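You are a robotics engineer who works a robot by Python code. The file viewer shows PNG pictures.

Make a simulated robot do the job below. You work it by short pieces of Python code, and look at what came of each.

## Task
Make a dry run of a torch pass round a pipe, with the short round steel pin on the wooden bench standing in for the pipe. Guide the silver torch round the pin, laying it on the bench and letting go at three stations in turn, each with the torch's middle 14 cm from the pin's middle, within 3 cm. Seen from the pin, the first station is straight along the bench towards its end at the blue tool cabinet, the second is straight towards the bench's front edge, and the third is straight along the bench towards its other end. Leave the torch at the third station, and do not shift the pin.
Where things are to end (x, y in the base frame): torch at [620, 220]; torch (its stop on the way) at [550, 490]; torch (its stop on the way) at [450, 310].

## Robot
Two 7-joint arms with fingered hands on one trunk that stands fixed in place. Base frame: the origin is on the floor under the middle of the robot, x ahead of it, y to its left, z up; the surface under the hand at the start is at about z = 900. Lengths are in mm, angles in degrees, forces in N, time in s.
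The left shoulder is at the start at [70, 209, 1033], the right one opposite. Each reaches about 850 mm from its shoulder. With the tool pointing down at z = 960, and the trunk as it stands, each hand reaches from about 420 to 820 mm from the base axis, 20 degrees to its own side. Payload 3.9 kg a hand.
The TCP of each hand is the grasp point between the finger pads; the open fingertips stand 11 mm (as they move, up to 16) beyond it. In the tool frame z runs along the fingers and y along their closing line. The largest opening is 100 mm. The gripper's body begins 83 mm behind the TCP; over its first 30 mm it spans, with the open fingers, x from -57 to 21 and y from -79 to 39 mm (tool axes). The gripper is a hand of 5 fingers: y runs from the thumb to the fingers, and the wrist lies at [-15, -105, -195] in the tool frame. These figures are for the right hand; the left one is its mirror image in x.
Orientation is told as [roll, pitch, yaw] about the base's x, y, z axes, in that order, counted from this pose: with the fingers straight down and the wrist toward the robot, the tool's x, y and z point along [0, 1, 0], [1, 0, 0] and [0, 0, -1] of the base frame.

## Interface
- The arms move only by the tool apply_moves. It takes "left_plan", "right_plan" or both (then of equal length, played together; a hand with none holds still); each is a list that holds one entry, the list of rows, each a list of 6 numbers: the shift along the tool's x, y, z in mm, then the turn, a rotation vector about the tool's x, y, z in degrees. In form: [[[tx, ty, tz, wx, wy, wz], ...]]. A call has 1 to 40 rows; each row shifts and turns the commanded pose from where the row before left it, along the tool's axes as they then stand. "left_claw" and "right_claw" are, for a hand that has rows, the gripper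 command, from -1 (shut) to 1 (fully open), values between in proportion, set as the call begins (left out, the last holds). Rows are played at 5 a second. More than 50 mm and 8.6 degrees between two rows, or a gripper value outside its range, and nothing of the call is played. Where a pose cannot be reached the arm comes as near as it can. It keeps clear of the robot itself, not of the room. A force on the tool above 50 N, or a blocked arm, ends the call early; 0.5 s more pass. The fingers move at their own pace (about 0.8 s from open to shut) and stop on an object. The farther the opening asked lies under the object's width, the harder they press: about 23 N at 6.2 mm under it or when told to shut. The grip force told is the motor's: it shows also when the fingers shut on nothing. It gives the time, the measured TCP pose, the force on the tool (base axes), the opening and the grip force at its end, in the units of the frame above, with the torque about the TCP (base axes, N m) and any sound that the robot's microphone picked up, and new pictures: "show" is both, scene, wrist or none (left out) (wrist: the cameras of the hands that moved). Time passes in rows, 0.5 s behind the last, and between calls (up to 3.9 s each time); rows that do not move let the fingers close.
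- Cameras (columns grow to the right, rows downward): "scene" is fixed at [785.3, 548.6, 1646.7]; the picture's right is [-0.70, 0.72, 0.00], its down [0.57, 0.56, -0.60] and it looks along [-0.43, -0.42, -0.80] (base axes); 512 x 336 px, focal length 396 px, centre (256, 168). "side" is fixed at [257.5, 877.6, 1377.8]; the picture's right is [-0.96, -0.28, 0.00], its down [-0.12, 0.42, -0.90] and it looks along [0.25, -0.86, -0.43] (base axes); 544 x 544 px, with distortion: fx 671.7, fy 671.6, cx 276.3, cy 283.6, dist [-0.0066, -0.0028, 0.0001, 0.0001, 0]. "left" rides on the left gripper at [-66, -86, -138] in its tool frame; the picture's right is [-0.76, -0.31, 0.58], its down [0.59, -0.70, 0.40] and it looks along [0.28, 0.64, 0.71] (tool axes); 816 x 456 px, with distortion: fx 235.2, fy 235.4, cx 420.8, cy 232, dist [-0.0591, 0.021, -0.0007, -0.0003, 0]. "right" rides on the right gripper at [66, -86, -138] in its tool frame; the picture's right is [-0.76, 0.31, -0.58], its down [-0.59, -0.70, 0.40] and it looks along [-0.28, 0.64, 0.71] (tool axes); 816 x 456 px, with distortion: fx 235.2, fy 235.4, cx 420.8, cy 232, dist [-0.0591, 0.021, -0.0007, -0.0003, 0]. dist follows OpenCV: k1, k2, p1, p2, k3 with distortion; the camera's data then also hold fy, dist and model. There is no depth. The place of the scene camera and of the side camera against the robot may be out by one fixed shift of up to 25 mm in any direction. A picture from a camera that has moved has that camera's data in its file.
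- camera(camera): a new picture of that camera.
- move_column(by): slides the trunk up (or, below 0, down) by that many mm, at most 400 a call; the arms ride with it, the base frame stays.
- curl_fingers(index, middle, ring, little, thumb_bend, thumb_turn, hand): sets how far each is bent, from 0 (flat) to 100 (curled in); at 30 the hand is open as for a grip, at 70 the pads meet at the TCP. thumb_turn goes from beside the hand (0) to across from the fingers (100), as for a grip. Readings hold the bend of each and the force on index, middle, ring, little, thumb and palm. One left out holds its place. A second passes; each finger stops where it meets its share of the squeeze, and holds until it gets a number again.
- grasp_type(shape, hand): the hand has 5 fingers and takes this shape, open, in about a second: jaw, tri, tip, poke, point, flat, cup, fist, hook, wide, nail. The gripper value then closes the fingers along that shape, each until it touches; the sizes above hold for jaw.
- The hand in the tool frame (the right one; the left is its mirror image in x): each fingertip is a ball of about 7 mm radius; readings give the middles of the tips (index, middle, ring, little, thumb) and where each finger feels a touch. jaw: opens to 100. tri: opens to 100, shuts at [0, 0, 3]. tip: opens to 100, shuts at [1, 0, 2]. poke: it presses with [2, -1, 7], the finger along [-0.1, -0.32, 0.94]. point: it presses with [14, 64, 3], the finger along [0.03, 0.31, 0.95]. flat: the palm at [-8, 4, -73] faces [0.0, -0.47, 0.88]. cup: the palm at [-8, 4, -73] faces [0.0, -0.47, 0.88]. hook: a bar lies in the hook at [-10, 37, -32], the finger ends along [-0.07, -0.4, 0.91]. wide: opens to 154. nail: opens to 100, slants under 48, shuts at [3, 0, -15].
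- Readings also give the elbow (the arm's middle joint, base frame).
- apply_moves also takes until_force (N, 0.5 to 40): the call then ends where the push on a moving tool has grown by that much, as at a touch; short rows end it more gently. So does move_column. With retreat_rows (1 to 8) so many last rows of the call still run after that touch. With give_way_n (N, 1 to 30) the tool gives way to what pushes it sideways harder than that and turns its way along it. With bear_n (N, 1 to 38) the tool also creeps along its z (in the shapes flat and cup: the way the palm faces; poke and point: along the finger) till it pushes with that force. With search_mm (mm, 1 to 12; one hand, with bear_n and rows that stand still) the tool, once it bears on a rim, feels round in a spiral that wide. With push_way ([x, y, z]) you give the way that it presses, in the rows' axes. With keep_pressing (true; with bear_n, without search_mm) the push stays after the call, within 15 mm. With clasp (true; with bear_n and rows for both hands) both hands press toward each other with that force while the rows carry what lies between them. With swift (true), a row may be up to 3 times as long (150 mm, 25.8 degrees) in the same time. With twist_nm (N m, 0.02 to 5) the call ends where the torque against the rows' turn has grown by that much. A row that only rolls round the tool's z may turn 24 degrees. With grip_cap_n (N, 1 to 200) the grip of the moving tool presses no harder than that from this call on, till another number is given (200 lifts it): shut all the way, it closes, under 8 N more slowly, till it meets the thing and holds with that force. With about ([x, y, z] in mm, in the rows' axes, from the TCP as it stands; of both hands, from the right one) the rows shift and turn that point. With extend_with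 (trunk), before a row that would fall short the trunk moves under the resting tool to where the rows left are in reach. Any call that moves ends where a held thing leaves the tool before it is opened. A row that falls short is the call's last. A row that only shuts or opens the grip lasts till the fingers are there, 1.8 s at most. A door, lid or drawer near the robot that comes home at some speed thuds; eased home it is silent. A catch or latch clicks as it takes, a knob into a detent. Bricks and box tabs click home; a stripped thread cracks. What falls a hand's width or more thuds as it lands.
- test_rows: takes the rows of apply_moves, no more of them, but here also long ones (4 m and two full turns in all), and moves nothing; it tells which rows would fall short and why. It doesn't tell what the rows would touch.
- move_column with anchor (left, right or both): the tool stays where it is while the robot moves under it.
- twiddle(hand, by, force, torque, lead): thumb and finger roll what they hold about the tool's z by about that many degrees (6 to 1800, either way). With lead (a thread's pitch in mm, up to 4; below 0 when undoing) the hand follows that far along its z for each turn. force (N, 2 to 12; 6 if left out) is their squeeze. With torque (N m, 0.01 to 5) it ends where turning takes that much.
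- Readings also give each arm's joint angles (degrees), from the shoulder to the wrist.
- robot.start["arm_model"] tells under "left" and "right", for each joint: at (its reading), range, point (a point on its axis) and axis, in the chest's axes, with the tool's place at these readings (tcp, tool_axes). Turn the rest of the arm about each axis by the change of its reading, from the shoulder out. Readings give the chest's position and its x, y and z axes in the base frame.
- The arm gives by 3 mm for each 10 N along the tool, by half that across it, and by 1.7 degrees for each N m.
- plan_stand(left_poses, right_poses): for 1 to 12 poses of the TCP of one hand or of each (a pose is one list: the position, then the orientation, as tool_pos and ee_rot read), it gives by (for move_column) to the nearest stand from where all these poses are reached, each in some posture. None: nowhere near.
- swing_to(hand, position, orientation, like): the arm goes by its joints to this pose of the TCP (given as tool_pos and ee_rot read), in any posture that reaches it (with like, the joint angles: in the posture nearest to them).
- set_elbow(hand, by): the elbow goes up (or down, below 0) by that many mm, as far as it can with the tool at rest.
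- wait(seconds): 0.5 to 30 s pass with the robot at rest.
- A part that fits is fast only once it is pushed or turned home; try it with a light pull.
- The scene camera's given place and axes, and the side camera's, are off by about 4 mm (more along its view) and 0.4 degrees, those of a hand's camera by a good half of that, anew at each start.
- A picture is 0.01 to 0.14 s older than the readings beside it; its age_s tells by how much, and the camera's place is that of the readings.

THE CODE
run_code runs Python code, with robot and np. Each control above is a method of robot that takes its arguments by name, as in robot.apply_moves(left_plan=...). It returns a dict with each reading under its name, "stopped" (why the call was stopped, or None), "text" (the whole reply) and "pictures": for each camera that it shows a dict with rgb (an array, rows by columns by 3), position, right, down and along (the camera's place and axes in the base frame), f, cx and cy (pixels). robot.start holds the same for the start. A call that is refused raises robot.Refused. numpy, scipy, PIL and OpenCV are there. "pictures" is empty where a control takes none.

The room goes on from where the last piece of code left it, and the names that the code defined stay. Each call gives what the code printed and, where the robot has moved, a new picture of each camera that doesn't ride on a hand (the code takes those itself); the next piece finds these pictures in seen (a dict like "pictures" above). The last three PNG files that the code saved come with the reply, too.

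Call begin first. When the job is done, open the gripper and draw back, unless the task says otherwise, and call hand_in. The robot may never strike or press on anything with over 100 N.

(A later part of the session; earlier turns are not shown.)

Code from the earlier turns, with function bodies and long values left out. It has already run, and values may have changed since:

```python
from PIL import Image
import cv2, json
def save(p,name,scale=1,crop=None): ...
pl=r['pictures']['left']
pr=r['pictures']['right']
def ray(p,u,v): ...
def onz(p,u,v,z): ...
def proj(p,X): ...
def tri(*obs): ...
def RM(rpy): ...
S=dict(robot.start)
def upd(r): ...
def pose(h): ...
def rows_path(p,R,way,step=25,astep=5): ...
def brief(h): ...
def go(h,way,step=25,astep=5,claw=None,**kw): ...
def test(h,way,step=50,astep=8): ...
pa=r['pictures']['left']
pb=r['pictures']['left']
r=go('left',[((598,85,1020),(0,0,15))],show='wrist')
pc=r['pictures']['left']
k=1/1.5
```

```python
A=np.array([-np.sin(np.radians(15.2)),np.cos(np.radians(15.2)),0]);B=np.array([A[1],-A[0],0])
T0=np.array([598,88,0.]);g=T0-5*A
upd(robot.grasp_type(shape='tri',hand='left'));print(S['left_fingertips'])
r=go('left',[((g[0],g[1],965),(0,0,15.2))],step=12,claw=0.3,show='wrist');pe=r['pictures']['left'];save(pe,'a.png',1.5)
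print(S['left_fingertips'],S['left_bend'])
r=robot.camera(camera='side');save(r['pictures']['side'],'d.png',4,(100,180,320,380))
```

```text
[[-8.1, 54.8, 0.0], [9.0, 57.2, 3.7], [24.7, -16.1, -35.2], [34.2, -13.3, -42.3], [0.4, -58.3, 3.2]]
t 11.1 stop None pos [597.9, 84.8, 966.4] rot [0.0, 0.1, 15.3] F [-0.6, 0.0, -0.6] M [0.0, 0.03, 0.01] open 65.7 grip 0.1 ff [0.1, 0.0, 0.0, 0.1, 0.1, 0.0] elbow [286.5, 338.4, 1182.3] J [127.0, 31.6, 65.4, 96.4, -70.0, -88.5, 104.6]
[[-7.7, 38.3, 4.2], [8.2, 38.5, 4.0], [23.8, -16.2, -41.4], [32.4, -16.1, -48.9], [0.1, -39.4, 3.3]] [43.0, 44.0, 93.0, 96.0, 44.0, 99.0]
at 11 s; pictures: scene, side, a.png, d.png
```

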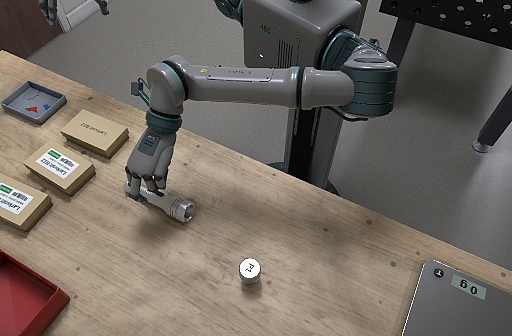

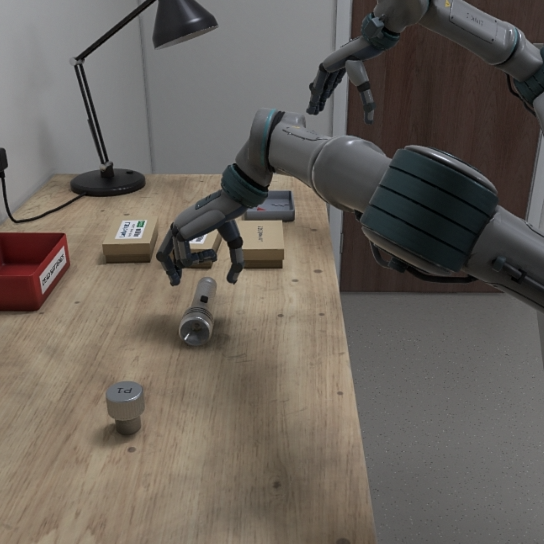

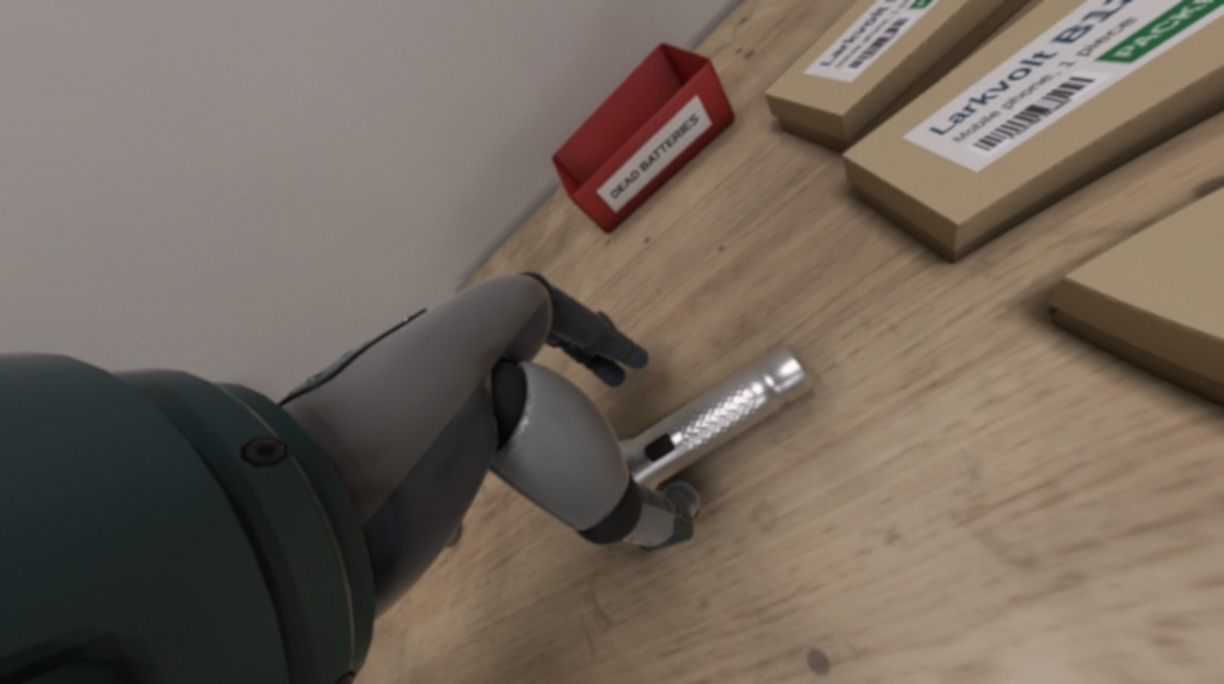

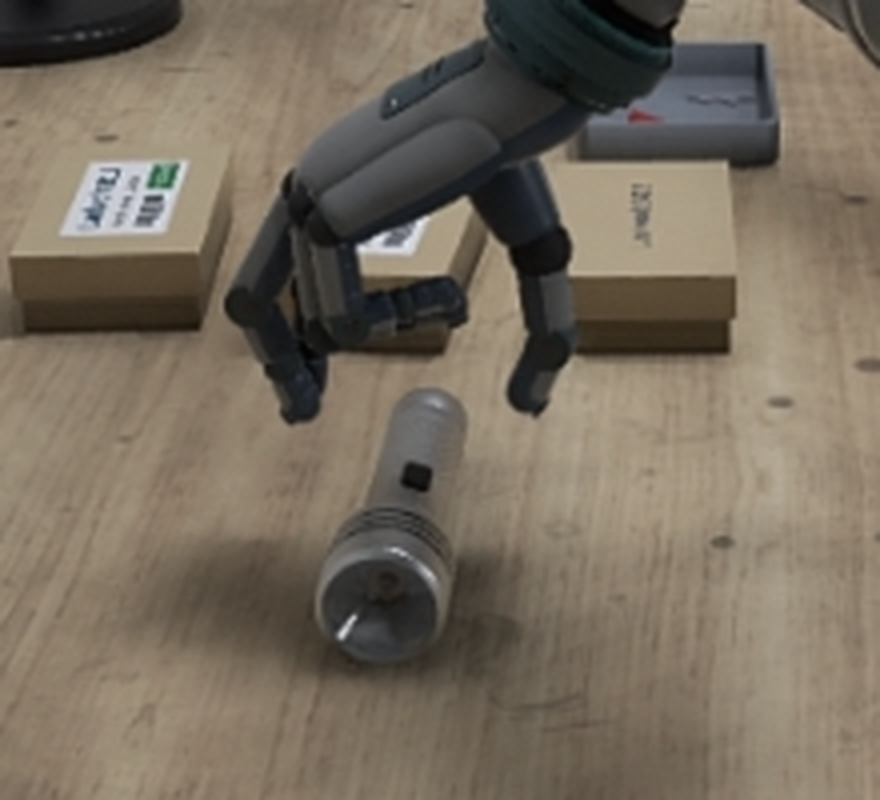

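```python
def overlay(p,mid,ang,name,scale=5,pad=25,zt=914,zh=921.5,L=160,rb=14,rh=21):
    a=np.array([-np.sin(np.radians(ang)),np.cos(np.radians(ang)),0])
    t=np.array([mid[0],mid[1],zt])-a*L/2;h=np.array([mid[0],mid[1],zh])+a*L/2
    ax=(h-t)/np.linalg.norm(h-t);u=np.cross(ax,[0,0,1]);u/=np.linalg.norm(u);v=np.cross(u,ax)
    th=np.linspace(0,2*np.pi,40);cs=[]
    for s,rr in [(0,rb),(40,rb),(80,rb),(105,rb),(125,rh),(L,rh)]:
        cs.append(proj(p,t+ax*s+rr*(np.outer(np.cos(th),u)+np.outer(np.sin(th),v))))
    al=np.vstack(cs);H,W=p['rgb'].shape[:2]
    x0,y0=np.maximum(al.min(0)-pad,0).astype(int);x1,y1=np.minimum(al.max(0)+pad,[W,H]).astype(int)
    im=cv2.resize(np.ascontiguousarray(p['rgb'][y0:y1,x0:x1]).astype(np.uint8),None,fx=scale,fy=scale,interpolation=cv2.INTER_CUBIC)
    for c in cs: cv2.polylines(im,[((c-[x0,y0])*scale).astype(np.int32)],True,(0,255,0),1,cv2.LINE_AA)
    Image.fromarray(im).save(name)
overlay(pe,T0,15.2,'a.png');overlay(pb,T0,15.2,'b.png');overlay(pr,T0,15.2,'c.png')
print(tri((pb,884*k,408*k),(pc,704*k,464*k),(pe,659*k,447*k)),tri((pb,1105*k,596*k),(pc,842*k,637*k),(pe,819*k,661*k)))
```

```text
(array([589.9,  93.2, 935. ]), [0.6, 0.4, 0.9]) (array([490.7,  48.9, 902.4]), [0.3, 0.7, 1.0])
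at 11 s; pictures: a.png, b.png, c.png
```

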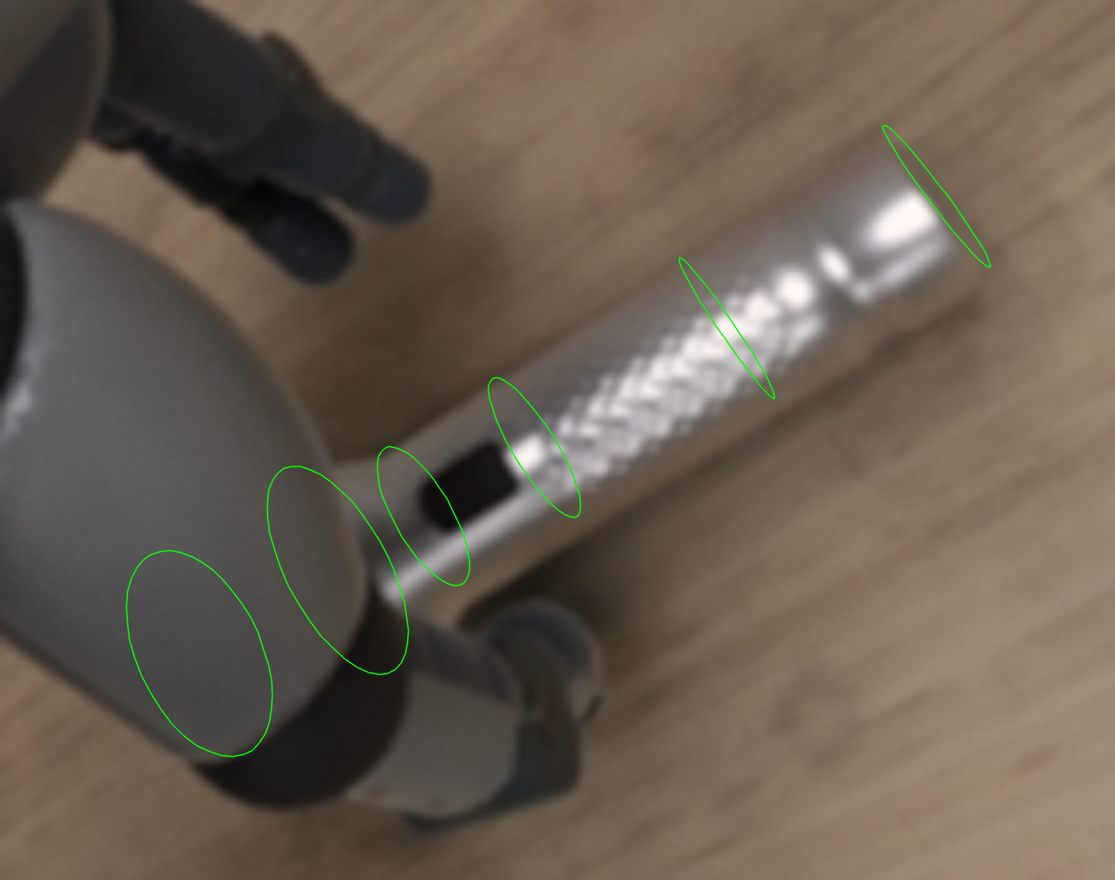

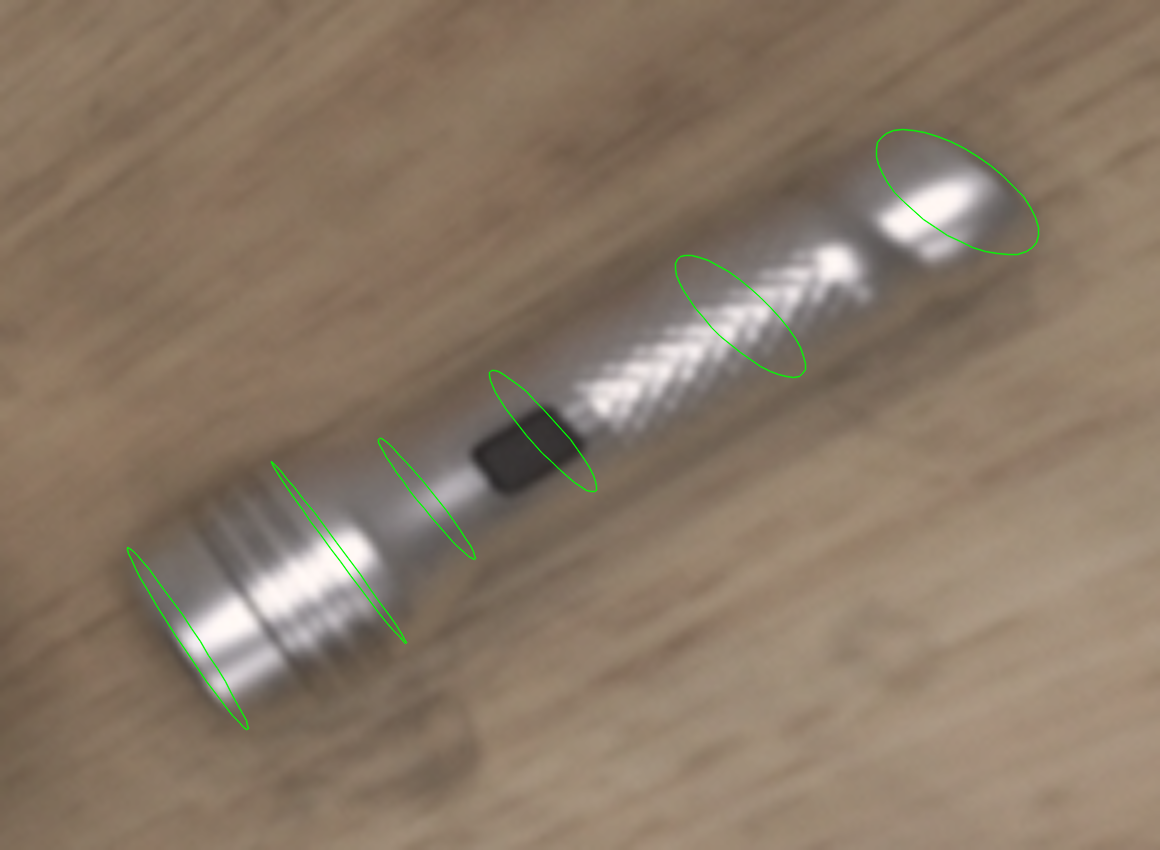

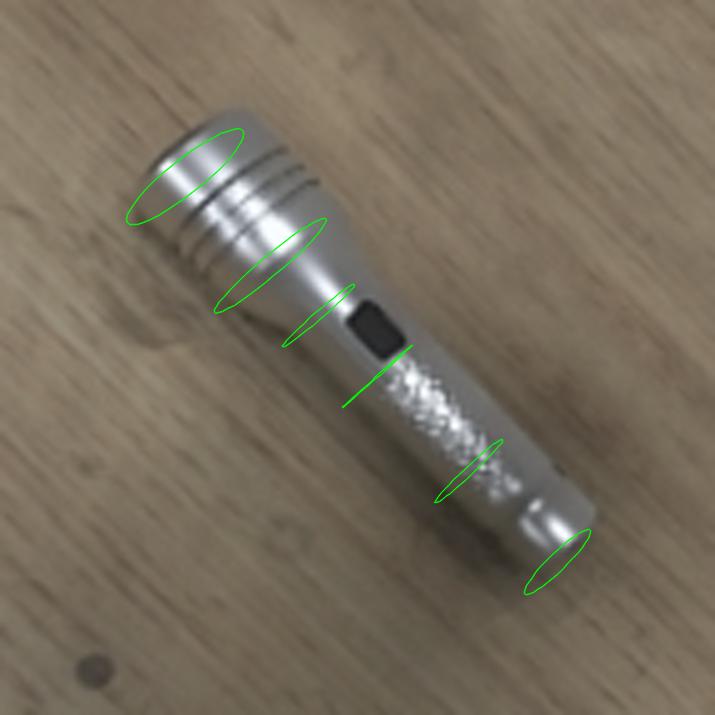

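```python
g=T0-6*A
go('left',[((g[0],g[1],930),(0,0,15.2))],step=6,until_force=4)
r=go('left',[((g[0],g[1],908),(0,0,15.2))],step=2,until_force=2.5,show='wrist');save(r['pictures']['left'],'a.png',1.5)
print(r['text'])
r=robot.camera(camera='side');save(r['pictures']['side'],'d.png',4,(100,180,320,380))
```

```text
t 12.9 stop None pos [599.2, 79.9, 930.2] rot [0.0, 0.1, 14.7] F [0.7, 0.2, -1.0] M [0.01, -0.02, 0.0] open 65.4 grip 0.0 ff [0.0, 0.0, 0.0, 0.1, 0.0, 0.1] elbow [292.1, 335.8, 1166.9] J [123.7, 31.4, 64.4, 97.9, -74.8, -85.5, 106.3]
t 15.9 stop stopped in row 12 (left hand): the force on the tool changed by as much as was asked; the commanded pose now lies on the row's line, as far along as the tool got pos [599.8, 83.8, 911.5] rot [0.2, -0.1, 15.2] F [1.1, -0.1, 0.5] M [0.0, 0.05, 0.02] open 66.6 grip 0.1 ff [0.1, 0.1, 0.0, 0.0, 0.6, 0.0] elbow [296.9, 340.0, 1160.9] J [122.1, 32.1, 63.5, 99.2, -77.7, -84.4, 107.8]
time_s: 15.9
left_tool_pos: [599.8, 83.8, 911.5]
left_ee_rot: [0.2, -0.1, 15.2]
left_wrist_force: [1.1, -0.1, 0.5]
left_moment: [0.0, 0.05, 0.02]
left_opening: 66.6
left_finger_force: 0.1
left_shape: tri
left_bend: [43.0, 44.0, 93.0, 96.0, 44.0, 99.0]
left_finger forces: [0.1, 0.1, 0.0, 0.0, 0.6, 0.0]
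left_fingertips: [[-7.7, 38.3, 4.2], [8.2, 38.5, 4.0], [23.8, -16.2, -41.4], [32.4, -16.1, -48.9], [-0.3, -40.8, 2.3]]
left_touch: [-, -, -, -, [-4.2, -44.0, 11.2]]
left_joint angles: [122.1, 32.1, 63.5, 99.2, -77.7, -84.4, 107.8]
left_elbow: [296.9, 340.0, 1160.9]
right_tool_pos: [482.7, -278.7, 1127.4]
right_ee_rot: [0.3, 0.1, -20.0]
right_wrist_force: [0.3, 0.3, -0.5]
right_moment: [0.0, 0.01, 0.02]
right_opening: 99.8
right_finger_force: 0.0
right_shape: jaw
right_bend: [30.0, 30.0, 30.0, 30.0, 30.0, 98.0]
right_finger forces: [0.0, 0.0, 0.1, 0.0, 0.0, 0.1]
right_fingertips: [[5.3, 55.1, -0.2], [-11.7, 57.2, 3.1], [-28.3, 57.6, 0.5], [-43.3, 53.2, -20.9], [0.5, -58.3, 3.3]]
right_joint angles: [159.1, 61.8, 59.2, 106.1, 58.0, 113.9, -161.6]
right_elbow: [138.9, -450.2, 1178.7]
left joints allow a turn about the tool's z of: [150.0, -80.0]
trunk travel left (down, up): [-676.0, 164.0]
chest position: [-0.9, -1.1, 1033.6]
chest axes: [[1.0, 0.0, 0.0001], [0.0, 1.0, 0.0001], [-0.0001, -0.0001, 1.0]]
stopped in row 12 (left hand): the force on the tool changed by as much as was asked; the commanded pose now lies on the row's line, as far along as the tool got
at 16 s; pictures: scene, side, a.png, d.png
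```

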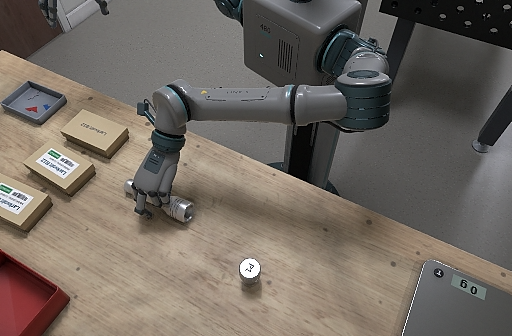

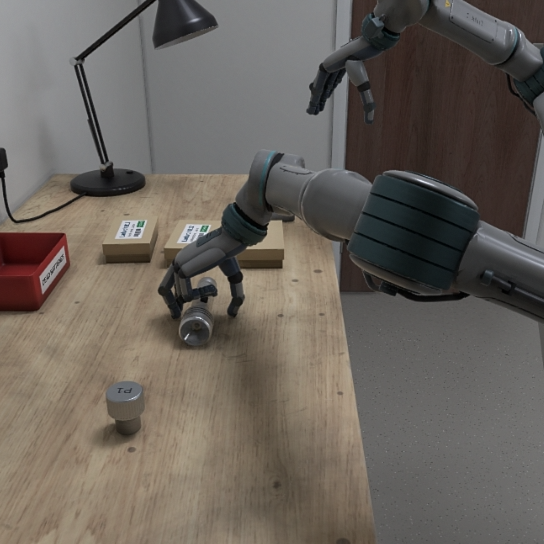

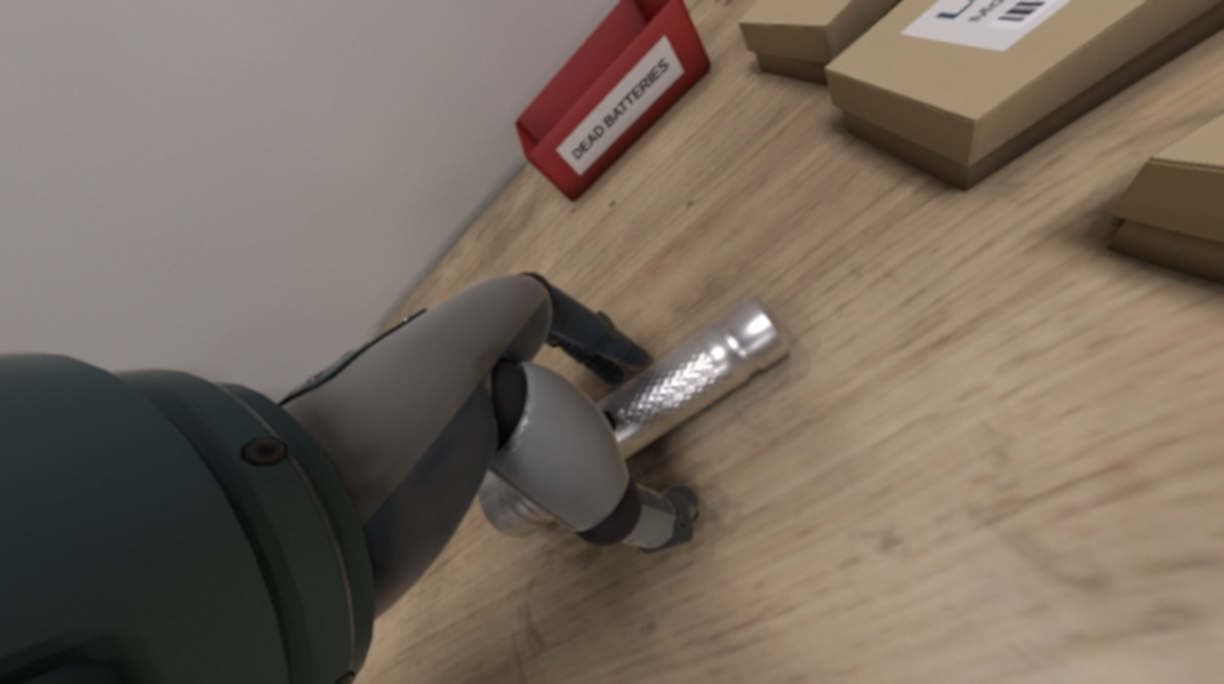

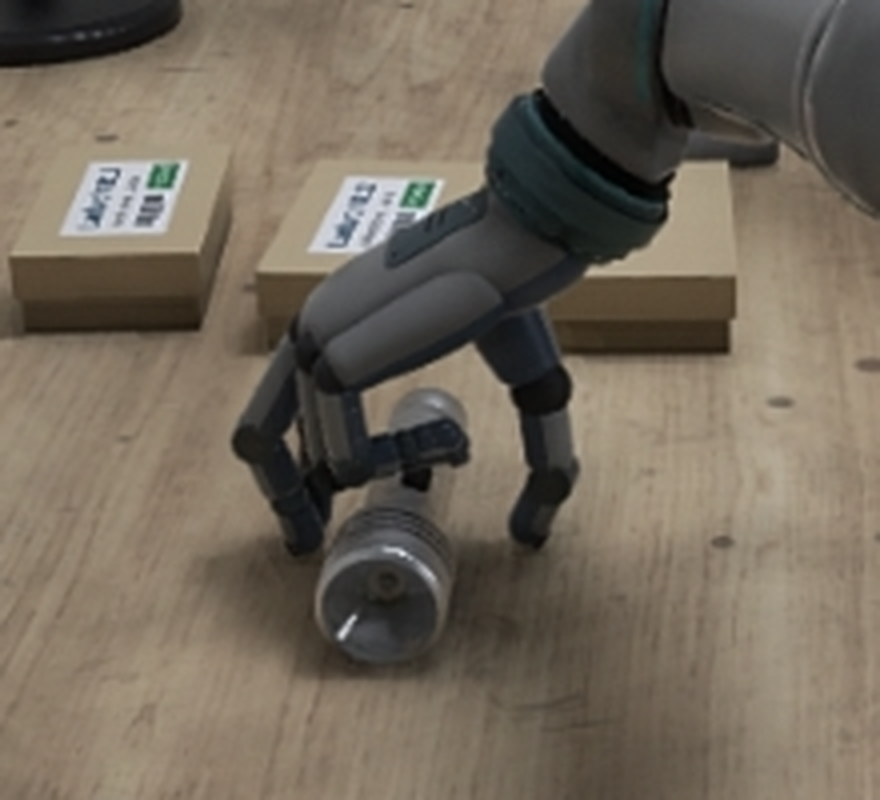

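```python
def rel(h,d,n=1,claw=None,extra=0,**kw):
    p,R=pose(h);row=[float(x) for x in R.T@(np.array(d,float)/n)]+[0,0,0]
    a={h+'_plan':[[row]*n+[[0]*6]*extra]}
    if claw is not None:a[h+'_claw']=claw
    r=upd(robot.apply_moves(**a,**kw));brief(h);return r
rel('left',(0,0,5.5),2)
rel('left',(0,0,0),3,claw=-0.2,grip_cap_n=15)
r=rel('left',(0,0,0),5,claw=-1,grip_cap_n=15,show='wrist');save(r['pictures']['left'],'a.png',1.5)
print(S['left_fingertips'],r.get('left_touch'))
r=robot.camera(camera='side');save(r['pictures']['side'],'d.png',4,(100,180,320,380))
```

```text
t 16.7 stop None pos [599.7, 83.2, 918.7] rot [0.2, -0.3, 15.1] F [0.3, -0.3, -0.5] M [0.04, 0.02, 0.0] open 66.7 grip 0.0 ff [0.0, 0.0, 0.0, 0.0, 0.0, 0.0] elbow [295.9, 339.0, 1164.0] J [122.7, 31.8, 63.6, 98.9, -77.0, -84.7, 107.6]
t 18.6 stop None pos [599.9, 82.8, 916.4] rot [0.2, -0.2, 15.1] F [0.0, 0.0, 0.3] M [0.03, 0.02, 0.03] open 38.9 grip 0.0 ff [0.0, 0.1, 0.0, 0.0, 0.0, 0.0] elbow [295.9, 339.0, 1164.0] J [122.6, 31.8, 63.6, 98.9, -77.1, -84.6, 107.6]
t 20.5 stop None pos [599.9, 82.9, 915.9] rot [0.2, -0.2, 15.1] F [-0.6, 0.5, 0.1] M [0.02, 0.01, -0.02] open 21.2 grip 15.0 ff [7.0, 6.8, 0.0, 0.0, 13.7, 0.0] elbow [295.9, 339.0, 1164.0] J [122.6, 31.8, 63.6, 98.9, -77.1, -84.6, 107.7]
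[[-8.6, 17.1, 3.6], [9.5, 17.3, 4.5], [23.3, -19.8, -51.4], [30.7, -17.6, -60.2], [0.0, -19.4, 2.6]] [[-8.6, 13.6, -1.2], [9.5, 11.5, 2.6], None, None, [0.6, -14.9, 0.9]]
at 20 s; pictures: scene, side, a.png, d.png
```

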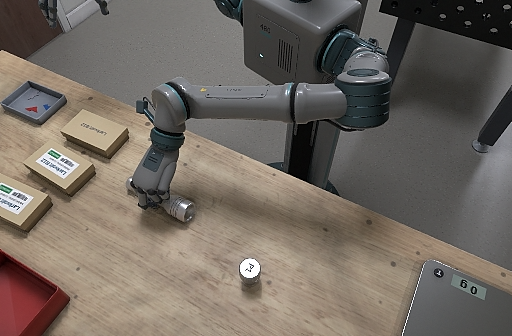

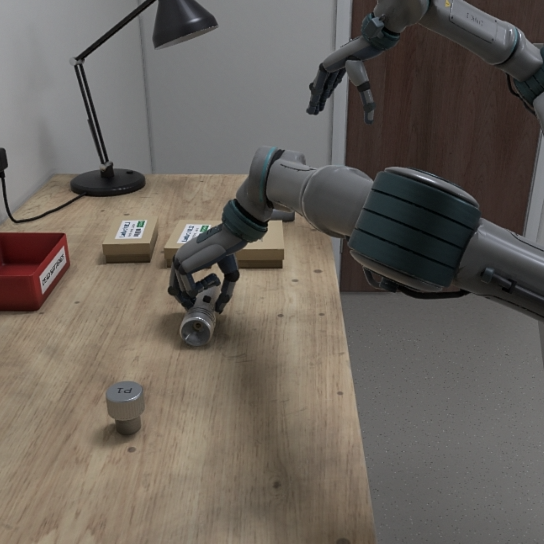

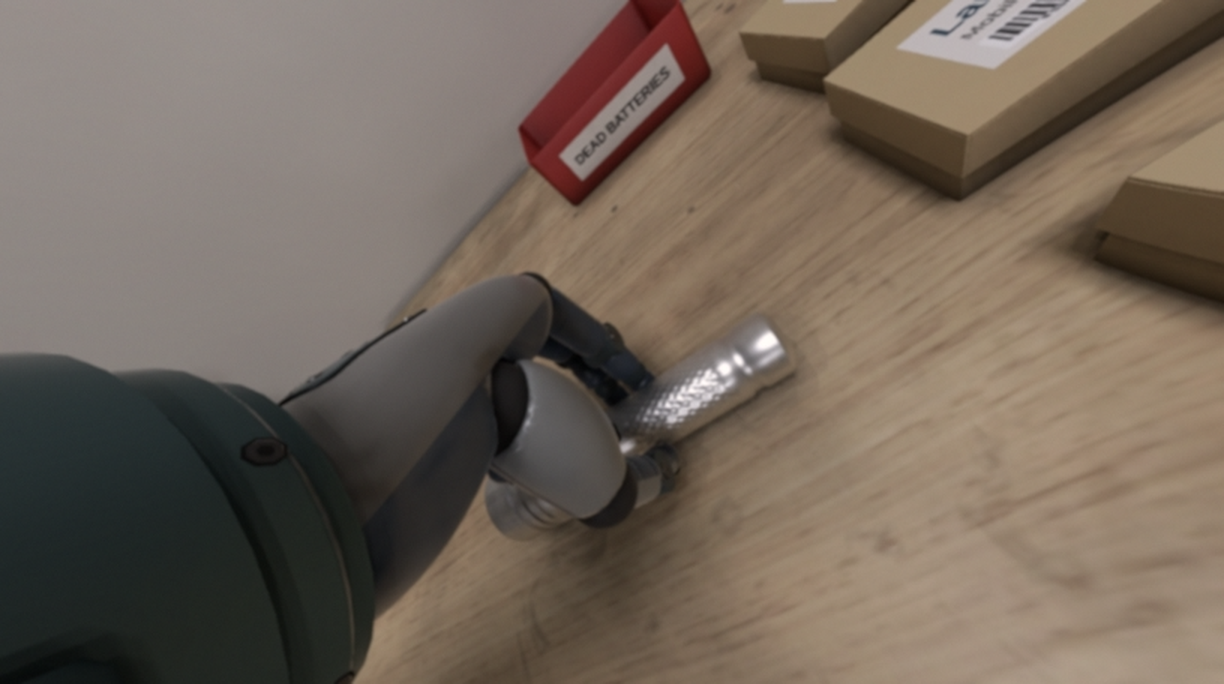

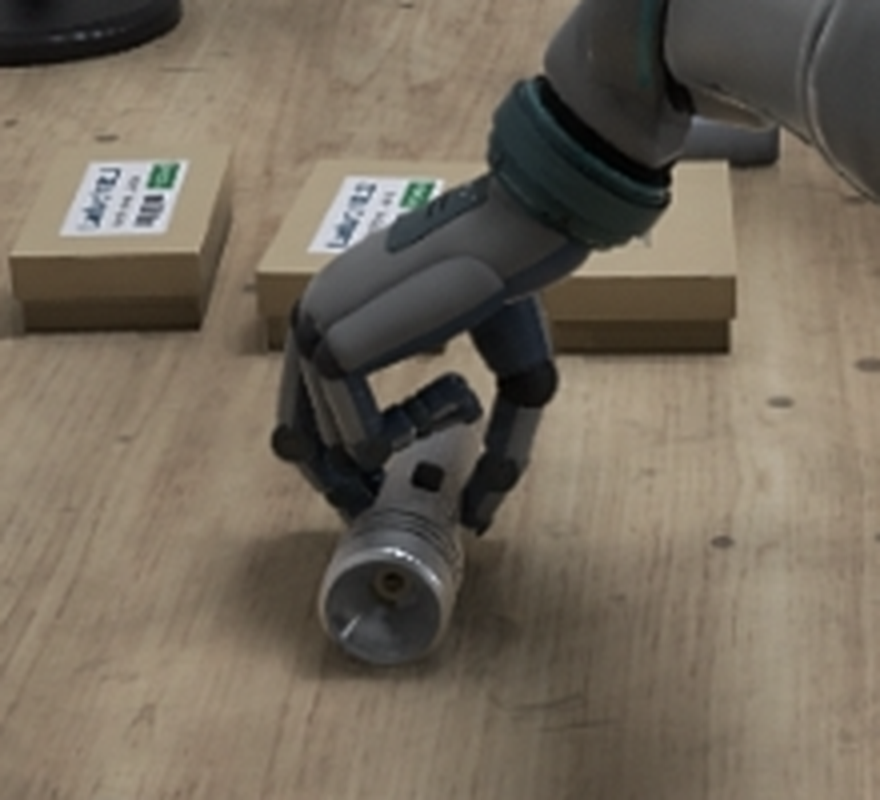

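```python
F0=upd(robot.wait(seconds=1))['left_wrist_force'];M0=S['left_moment'];print(F0,M0)
rel('left',(0,0,20),5)
r=rel('left',(0,0,0),5,show='wrist');save(r['pictures']['left'],'a.png',1.5)
print(r['text'])
r=robot.camera(camera='side');save(r['pictures']['side'],'d.png',4,(100,180,320,380))
```

```text
[-0.7, 0.4, -1.1] [0.02, -0.03, 0.03]
t 22.7 stop None pos [599.2, 82.3, 937.9] rot [0.1, -0.3, 15.1] F [0.0, 0.0, -2.2] M [-0.05, -0.02, -0.02] open 21.3 grip 15.0 ff [6.8, 6.8, 0.1, 0.1, 13.8, 0.0] elbow [289.6, 338.5, 1169.9] J [124.7, 31.5, 64.1, 97.9, -74.1, -85.8, 106.3]
t 23.8 stop None pos [598.7, 83.1, 937.7] rot [0.1, -0.2, 15.1] F [-0.6, 0.7, -1.4] M [-0.05, 0.02, 0.02] open 21.3 grip 15.4 ff [6.9, 6.8, 0.1, 0.0, 13.6, 0.1] elbow [289.6, 338.5, 1169.9] J [124.7, 31.7, 64.1, 98.1, -74.1, -85.8, 106.3]
time_s: 23.8
left_tool_pos: [598.7, 83.1, 937.7]
left_ee_rot: [0.1, -0.2, 15.1]
left_wrist_force: [-0.6, 0.7, -1.4]
left_mean force: [-0.15, 0.02, -2.23]
left_moment: [-0.05, 0.02, 0.02]
left_opening: 21.3
left_finger_force: 15.4
left_shape: tri
left_bend: [63.0, 62.0, 100.0, 100.0, 60.0, 100.0]
left_finger forces: [6.9, 6.8, 0.1, 0.0, 13.6, 0.1]
left_fingertips: [[-9.4, 16.1, 4.0], [9.5, 17.3, 4.5], [23.8, -20.8, -54.4], [32.0, -16.7, -62.1], [0.0, -19.4, 2.6]]
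left_touch: [[-9.2, 13.9, -1.2], [8.9, 11.8, 2.3], -, -, [0.0, -14.7, 0.5]]
left_joint angles: [124.7, 31.7, 64.1, 98.1, -74.1, -85.8, 106.3]
left_elbow: [289.6, 338.5, 1169.9]
right_tool_pos: [483.0, -278.5, 1127.4]
right_ee_rot: [0.3, 0.1, -20.0]
right_wrist_force: [-0.2, -0.7, 0.4]
right_mean force: [0.14, -0.07, -0.05]
right_moment: [0.01, -0.01, 0.01]
right_opening: 99.8
right_finger_force: 0.1
right_shape: jaw
right_bend: [30.0, 30.0, 30.0, 30.0, 30.0, 98.0]
right_finger forces: [0.0, 0.1, 0.0, 0.0, 0.1, 0.1]
right_fingertips: [[5.3, 55.1, -0.2], [-11.7, 57.2, 3.1], [-28.3, 57.6, 0.5], [-43.3, 53.2, -20.9], [0.5, -58.3, 3.3]]
right_joint angles: [159.1, 61.8, 59.2, 106.1, 58.0, 113.9, -161.5]
right_elbow: [138.9, -450.2, 1178.7]
left joints allow a turn about the tool's z of: [150.0, -80.0]
trunk travel left (down, up): [-676.0, 164.0]
chest position: [-0.6, -1.0, 1033.7]
chest axes: [[1.0, 0.0, -0.0002], [0.0, 1.0, -0.0001], [0.0002, 0.0001, 1.0]]
at 24 s; pictures: scene, side, a.png, d.png
```

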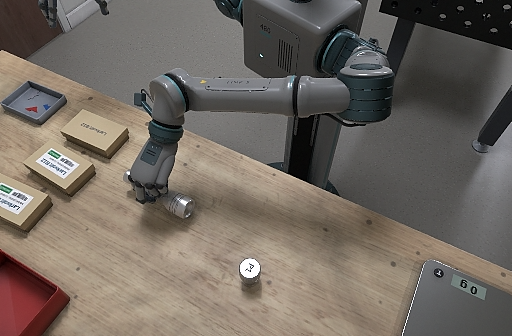

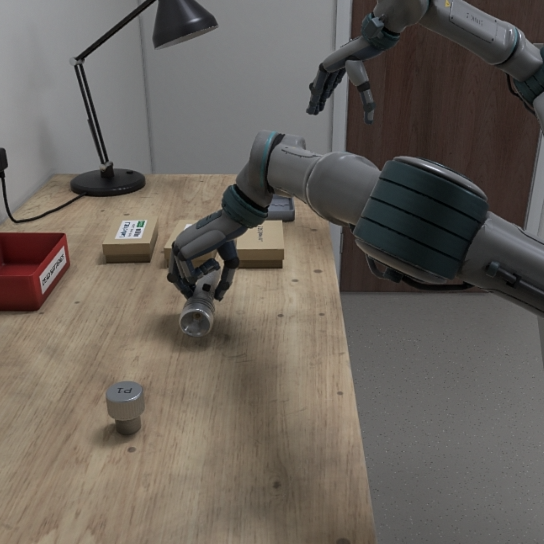

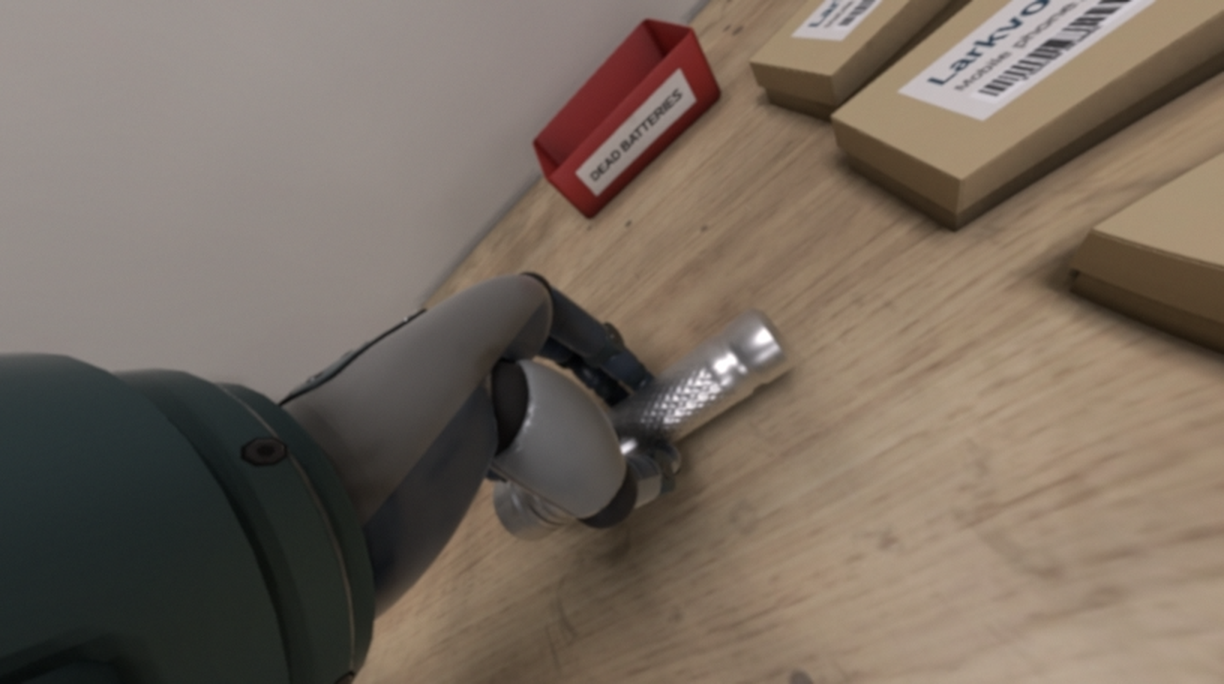

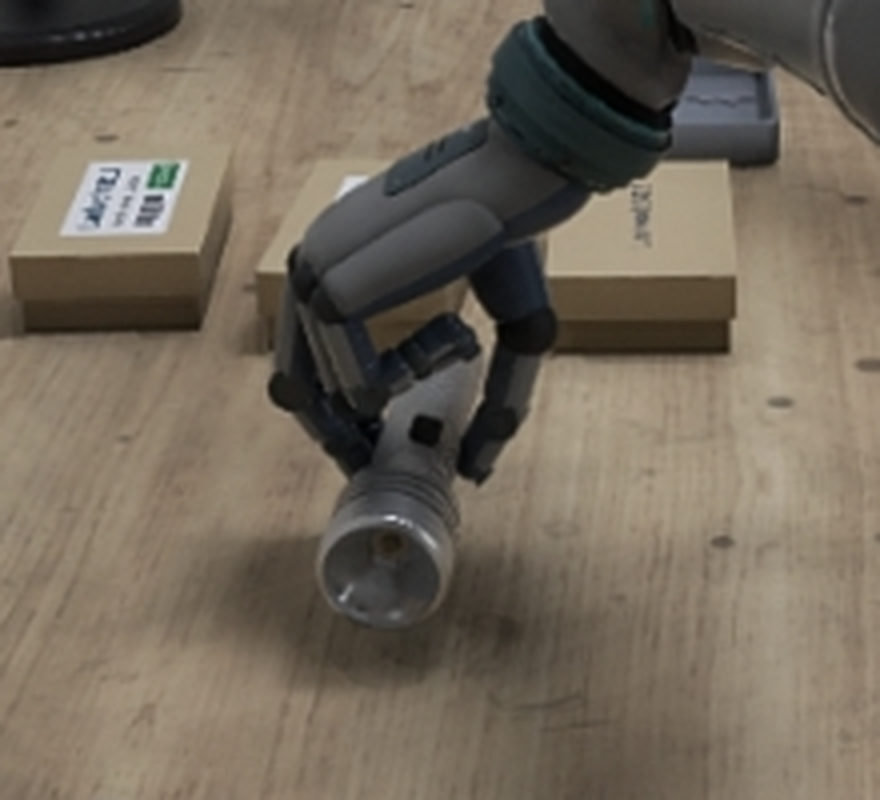

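```python
p1=robot.camera(camera='left')['pictures']['left']
Ms=[]
for i in range(8):
    r=upd(robot.wait(seconds=0.5));Ms.append(r['left_moment'])
print(np.mean(Ms,0),np.std(Ms,0),S['left_fingertips'],S['left_touch'])
p2=robot.camera(camera='left')['pictures']['left']
im=np.hstack([p1['rgb'][190:380,300:550],p2['rgb'][190:380,300:550]]);save({'rgb':im},'a.png',3)
```

```text
[-0.04625 -0.01    -0.0075 ] [0.02689679 0.0212132  0.0185405 ] [[-9.0, 17.2, 4.9], [9.5, 17.3, 4.5], [22.4, -18.7, -54.5], [32.0, -16.7, -62.1], [-0.8, -20.3, 3.1]] [[-9.1, 13.7, -0.9], [9.3, 11.7, 2.7], None, None, [-1.1, -15.4, 1.0]]
at 28 s; pictures: scene, side, a.png
```

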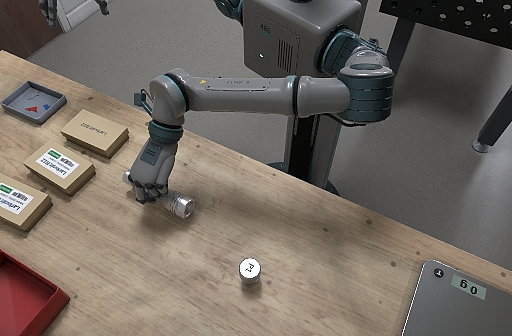

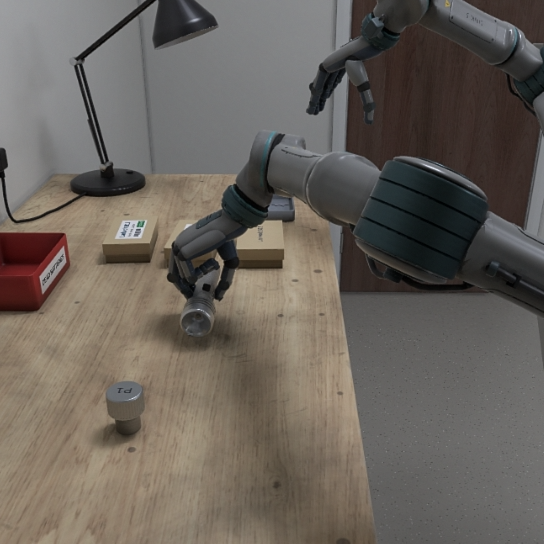

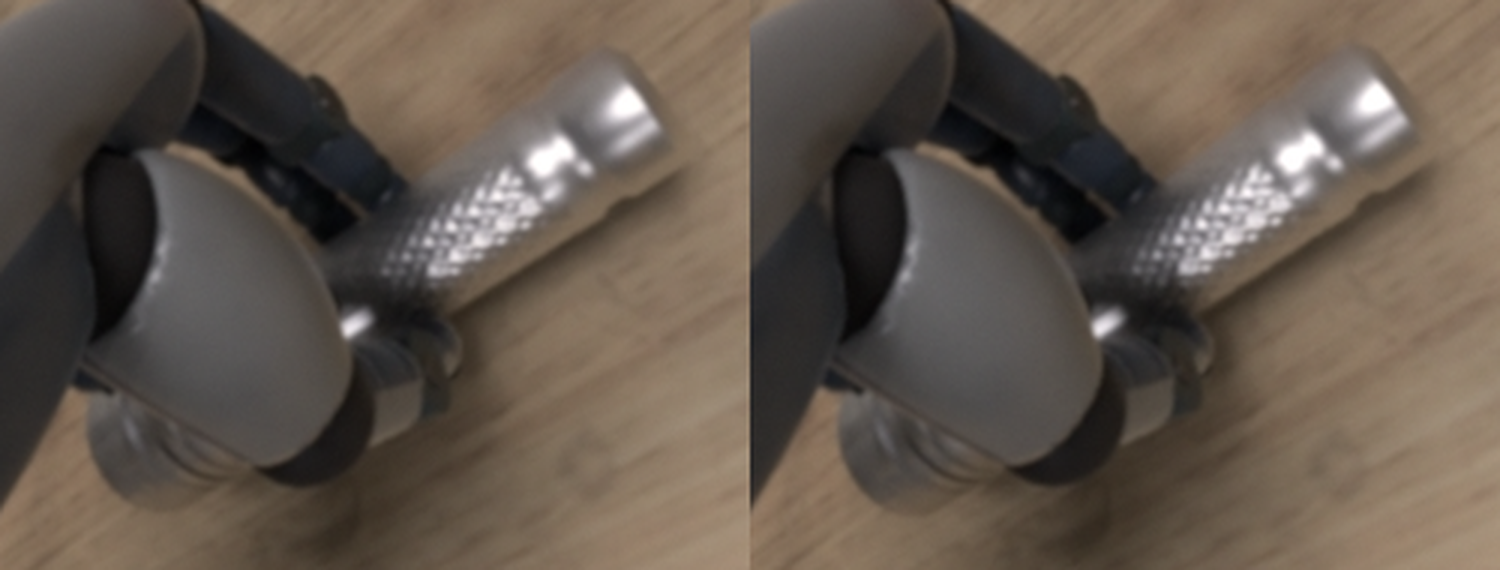

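```python
PIN=np.array([583,350.5,0.])
ST=[np.array([548,488,0.]),np.array([449,312,0.]),np.array([620,217,0.])]
Z=np.array([0,0,1.]);YAW=(0,0,15.2)
def arc(a0,a1,z,rad=140,n=6,off=6):
    # angle 0: first station, 90: second, 180: third
    return [(PIN+rad*(np.cos(t)*A-np.sin(t)*B)-off*A+z*Z,YAW) for t in np.radians(np.linspace(a0,a1,n+1))[1:]]
p,_=pose('left')
go('left',[((p[0],p[1],995),YAW)],step=10)
way=[(PIN-150*A-115*B+995*Z,YAW)]+arc(135,90,995,n=2)
go('left',way,step=18)
way=arc(90,18,995,n=4)+[(ST[0]-6*A+1*B+995*Z,YAW)]
r=go('left',way,step=18,show='wrist');save(r['pictures']['left'],'a.png',1.5)
```

```text
t 29.4 stop None pos [598.9, 83.9, 995.7] rot [0.0, -0.2, 15.6] F [-0.4, 0.4, -2.3] M [-0.06, 0.0, -0.02] open 20.7 grip 14.6 ff [6.6, 7.0, 0.0, 0.1, 13.8, 0.0] elbow [280.9, 334.2, 1190.0] J [129.4, 30.5, 66.3, 93.7, -66.0, -90.9, 103.2]
t 30.9 stop stopped in row 6 (left hand): the held thing left the tool; the commanded pose is now the measured one pos [554.4, 127.3, 993.4] rot [0.1, -0.3, 15.6] F [-0.2, 0.8, -0.5] M [0.01, 0.02, 0.01] open 0.1 grip 8.2 ff [0.1, 0.0, 0.1, 0.0, 0.0, 0.0] elbow [243.3, 385.2, 1186.4] J [134.5, 42.6, 64.4, 107.8, -66.8, -92.7, 105.2]
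t 36.8 stop None pos [552.0, 483.9, 994.4] rot [-0.2, -0.1, 15.0] F [1.4, -0.1, -0.2] M [0.0, -0.03, 0.05] open 0.1 grip 14.2 ff [0.0, 0.0, 0.0, 0.0, 0.1, 0.0] elbow [122.4, 488.3, 1078.5] J [144.7, 80.7, 53.9, 90.4, -70.6, -87.5, 48.8]
at 37 s; pictures: scene, side, a.png
```

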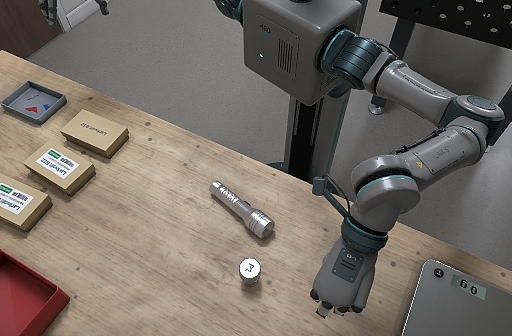

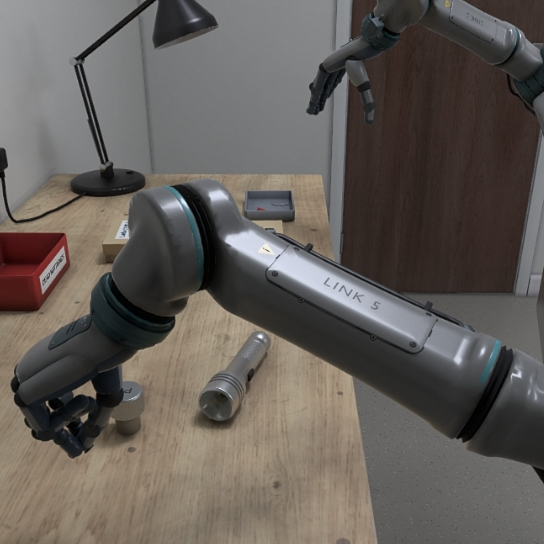

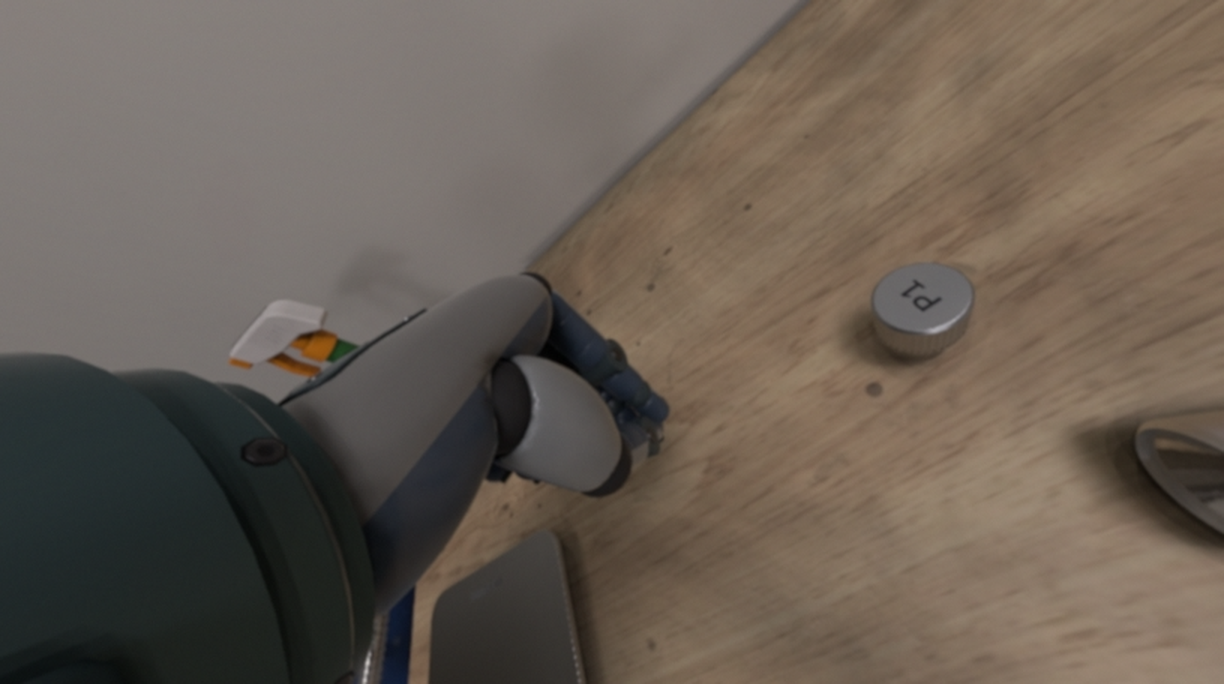

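```python
print({k:v for k,v in S.items() if 'sound' in k or 'hear' in k}); print(S['text'][-400:])
im=np.hstack([robot.start['pictures']['scene']['rgb'][165:305,195:295],seen['scene']['rgb'][165:305,195:295]]);save({'rgb':im},'s.png',6)
upd(robot.grasp_type(shape='jaw',hand='left'))
r=go('left',[((520,380,1040),(0,0,10))],show='wrist');pa=r['pictures']['left'];save(pa,'a.png',1.5)
r=go('left',[((510,290,1020),(0,0,5))],show='wrist');pb=r['pictures']['left'];save(pb,'b.png',1.5)
```

```text
{}
57.2, 3.1], [-28.3, 57.6, 0.5], [-43.3, 53.2, -20.9], [0.5, -58.3, 3.3]]
right_joint angles: [159.1, 61.8, 59.2, 106.1, 58.0, 113.9, -161.6]
right_elbow: [142.1, -450.1, 1176.3]
left joints allow a turn about the tool's z of: [90.0, -120.0]
trunk travel left (down, up): [-677.0, 163.0]
chest position: [0.3, -1.2, 1033.4]
chest axes: [[1.0, 0.0, -0.0001], [0.0, 1.0, 0.0001], [0.0001, -0.0001, 1.0]]
t 39.2 stop None pos [517.6, 378.7, 1039.9] rot [0.1, 0.0, 10.2] F [-0.9, 0.3, -0.3] M [-0.01, -0.01, 0.01] open 99.6 grip 0.1 ff [0.0, 0.1, 0.1, 0.0, 0.0, 0.0] elbow [130.2, 488.4, 1098.0] J [147.8, 78.9, 59.8, 104.7, -63.5, -99.5, 64.3]
t 40.5 stop None pos [511.4, 288.2, 1019.3] rot [0.2, -0.1, 5.1] F [0.2, -0.2, 0.1] M [-0.03, 0.0, 0.02] open 99.6 grip 0.1 ff [0.0, 0.1, 0.1, 0.0, 0.0, 0.0] elbow [140.2, 475.2, 1110.7] J [147.1, 73.6, 58.2, 114.4, -64.5, -93.6, 71.8]
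at 40 s; pictures: scene, side, s.png, a.png, b.png
```

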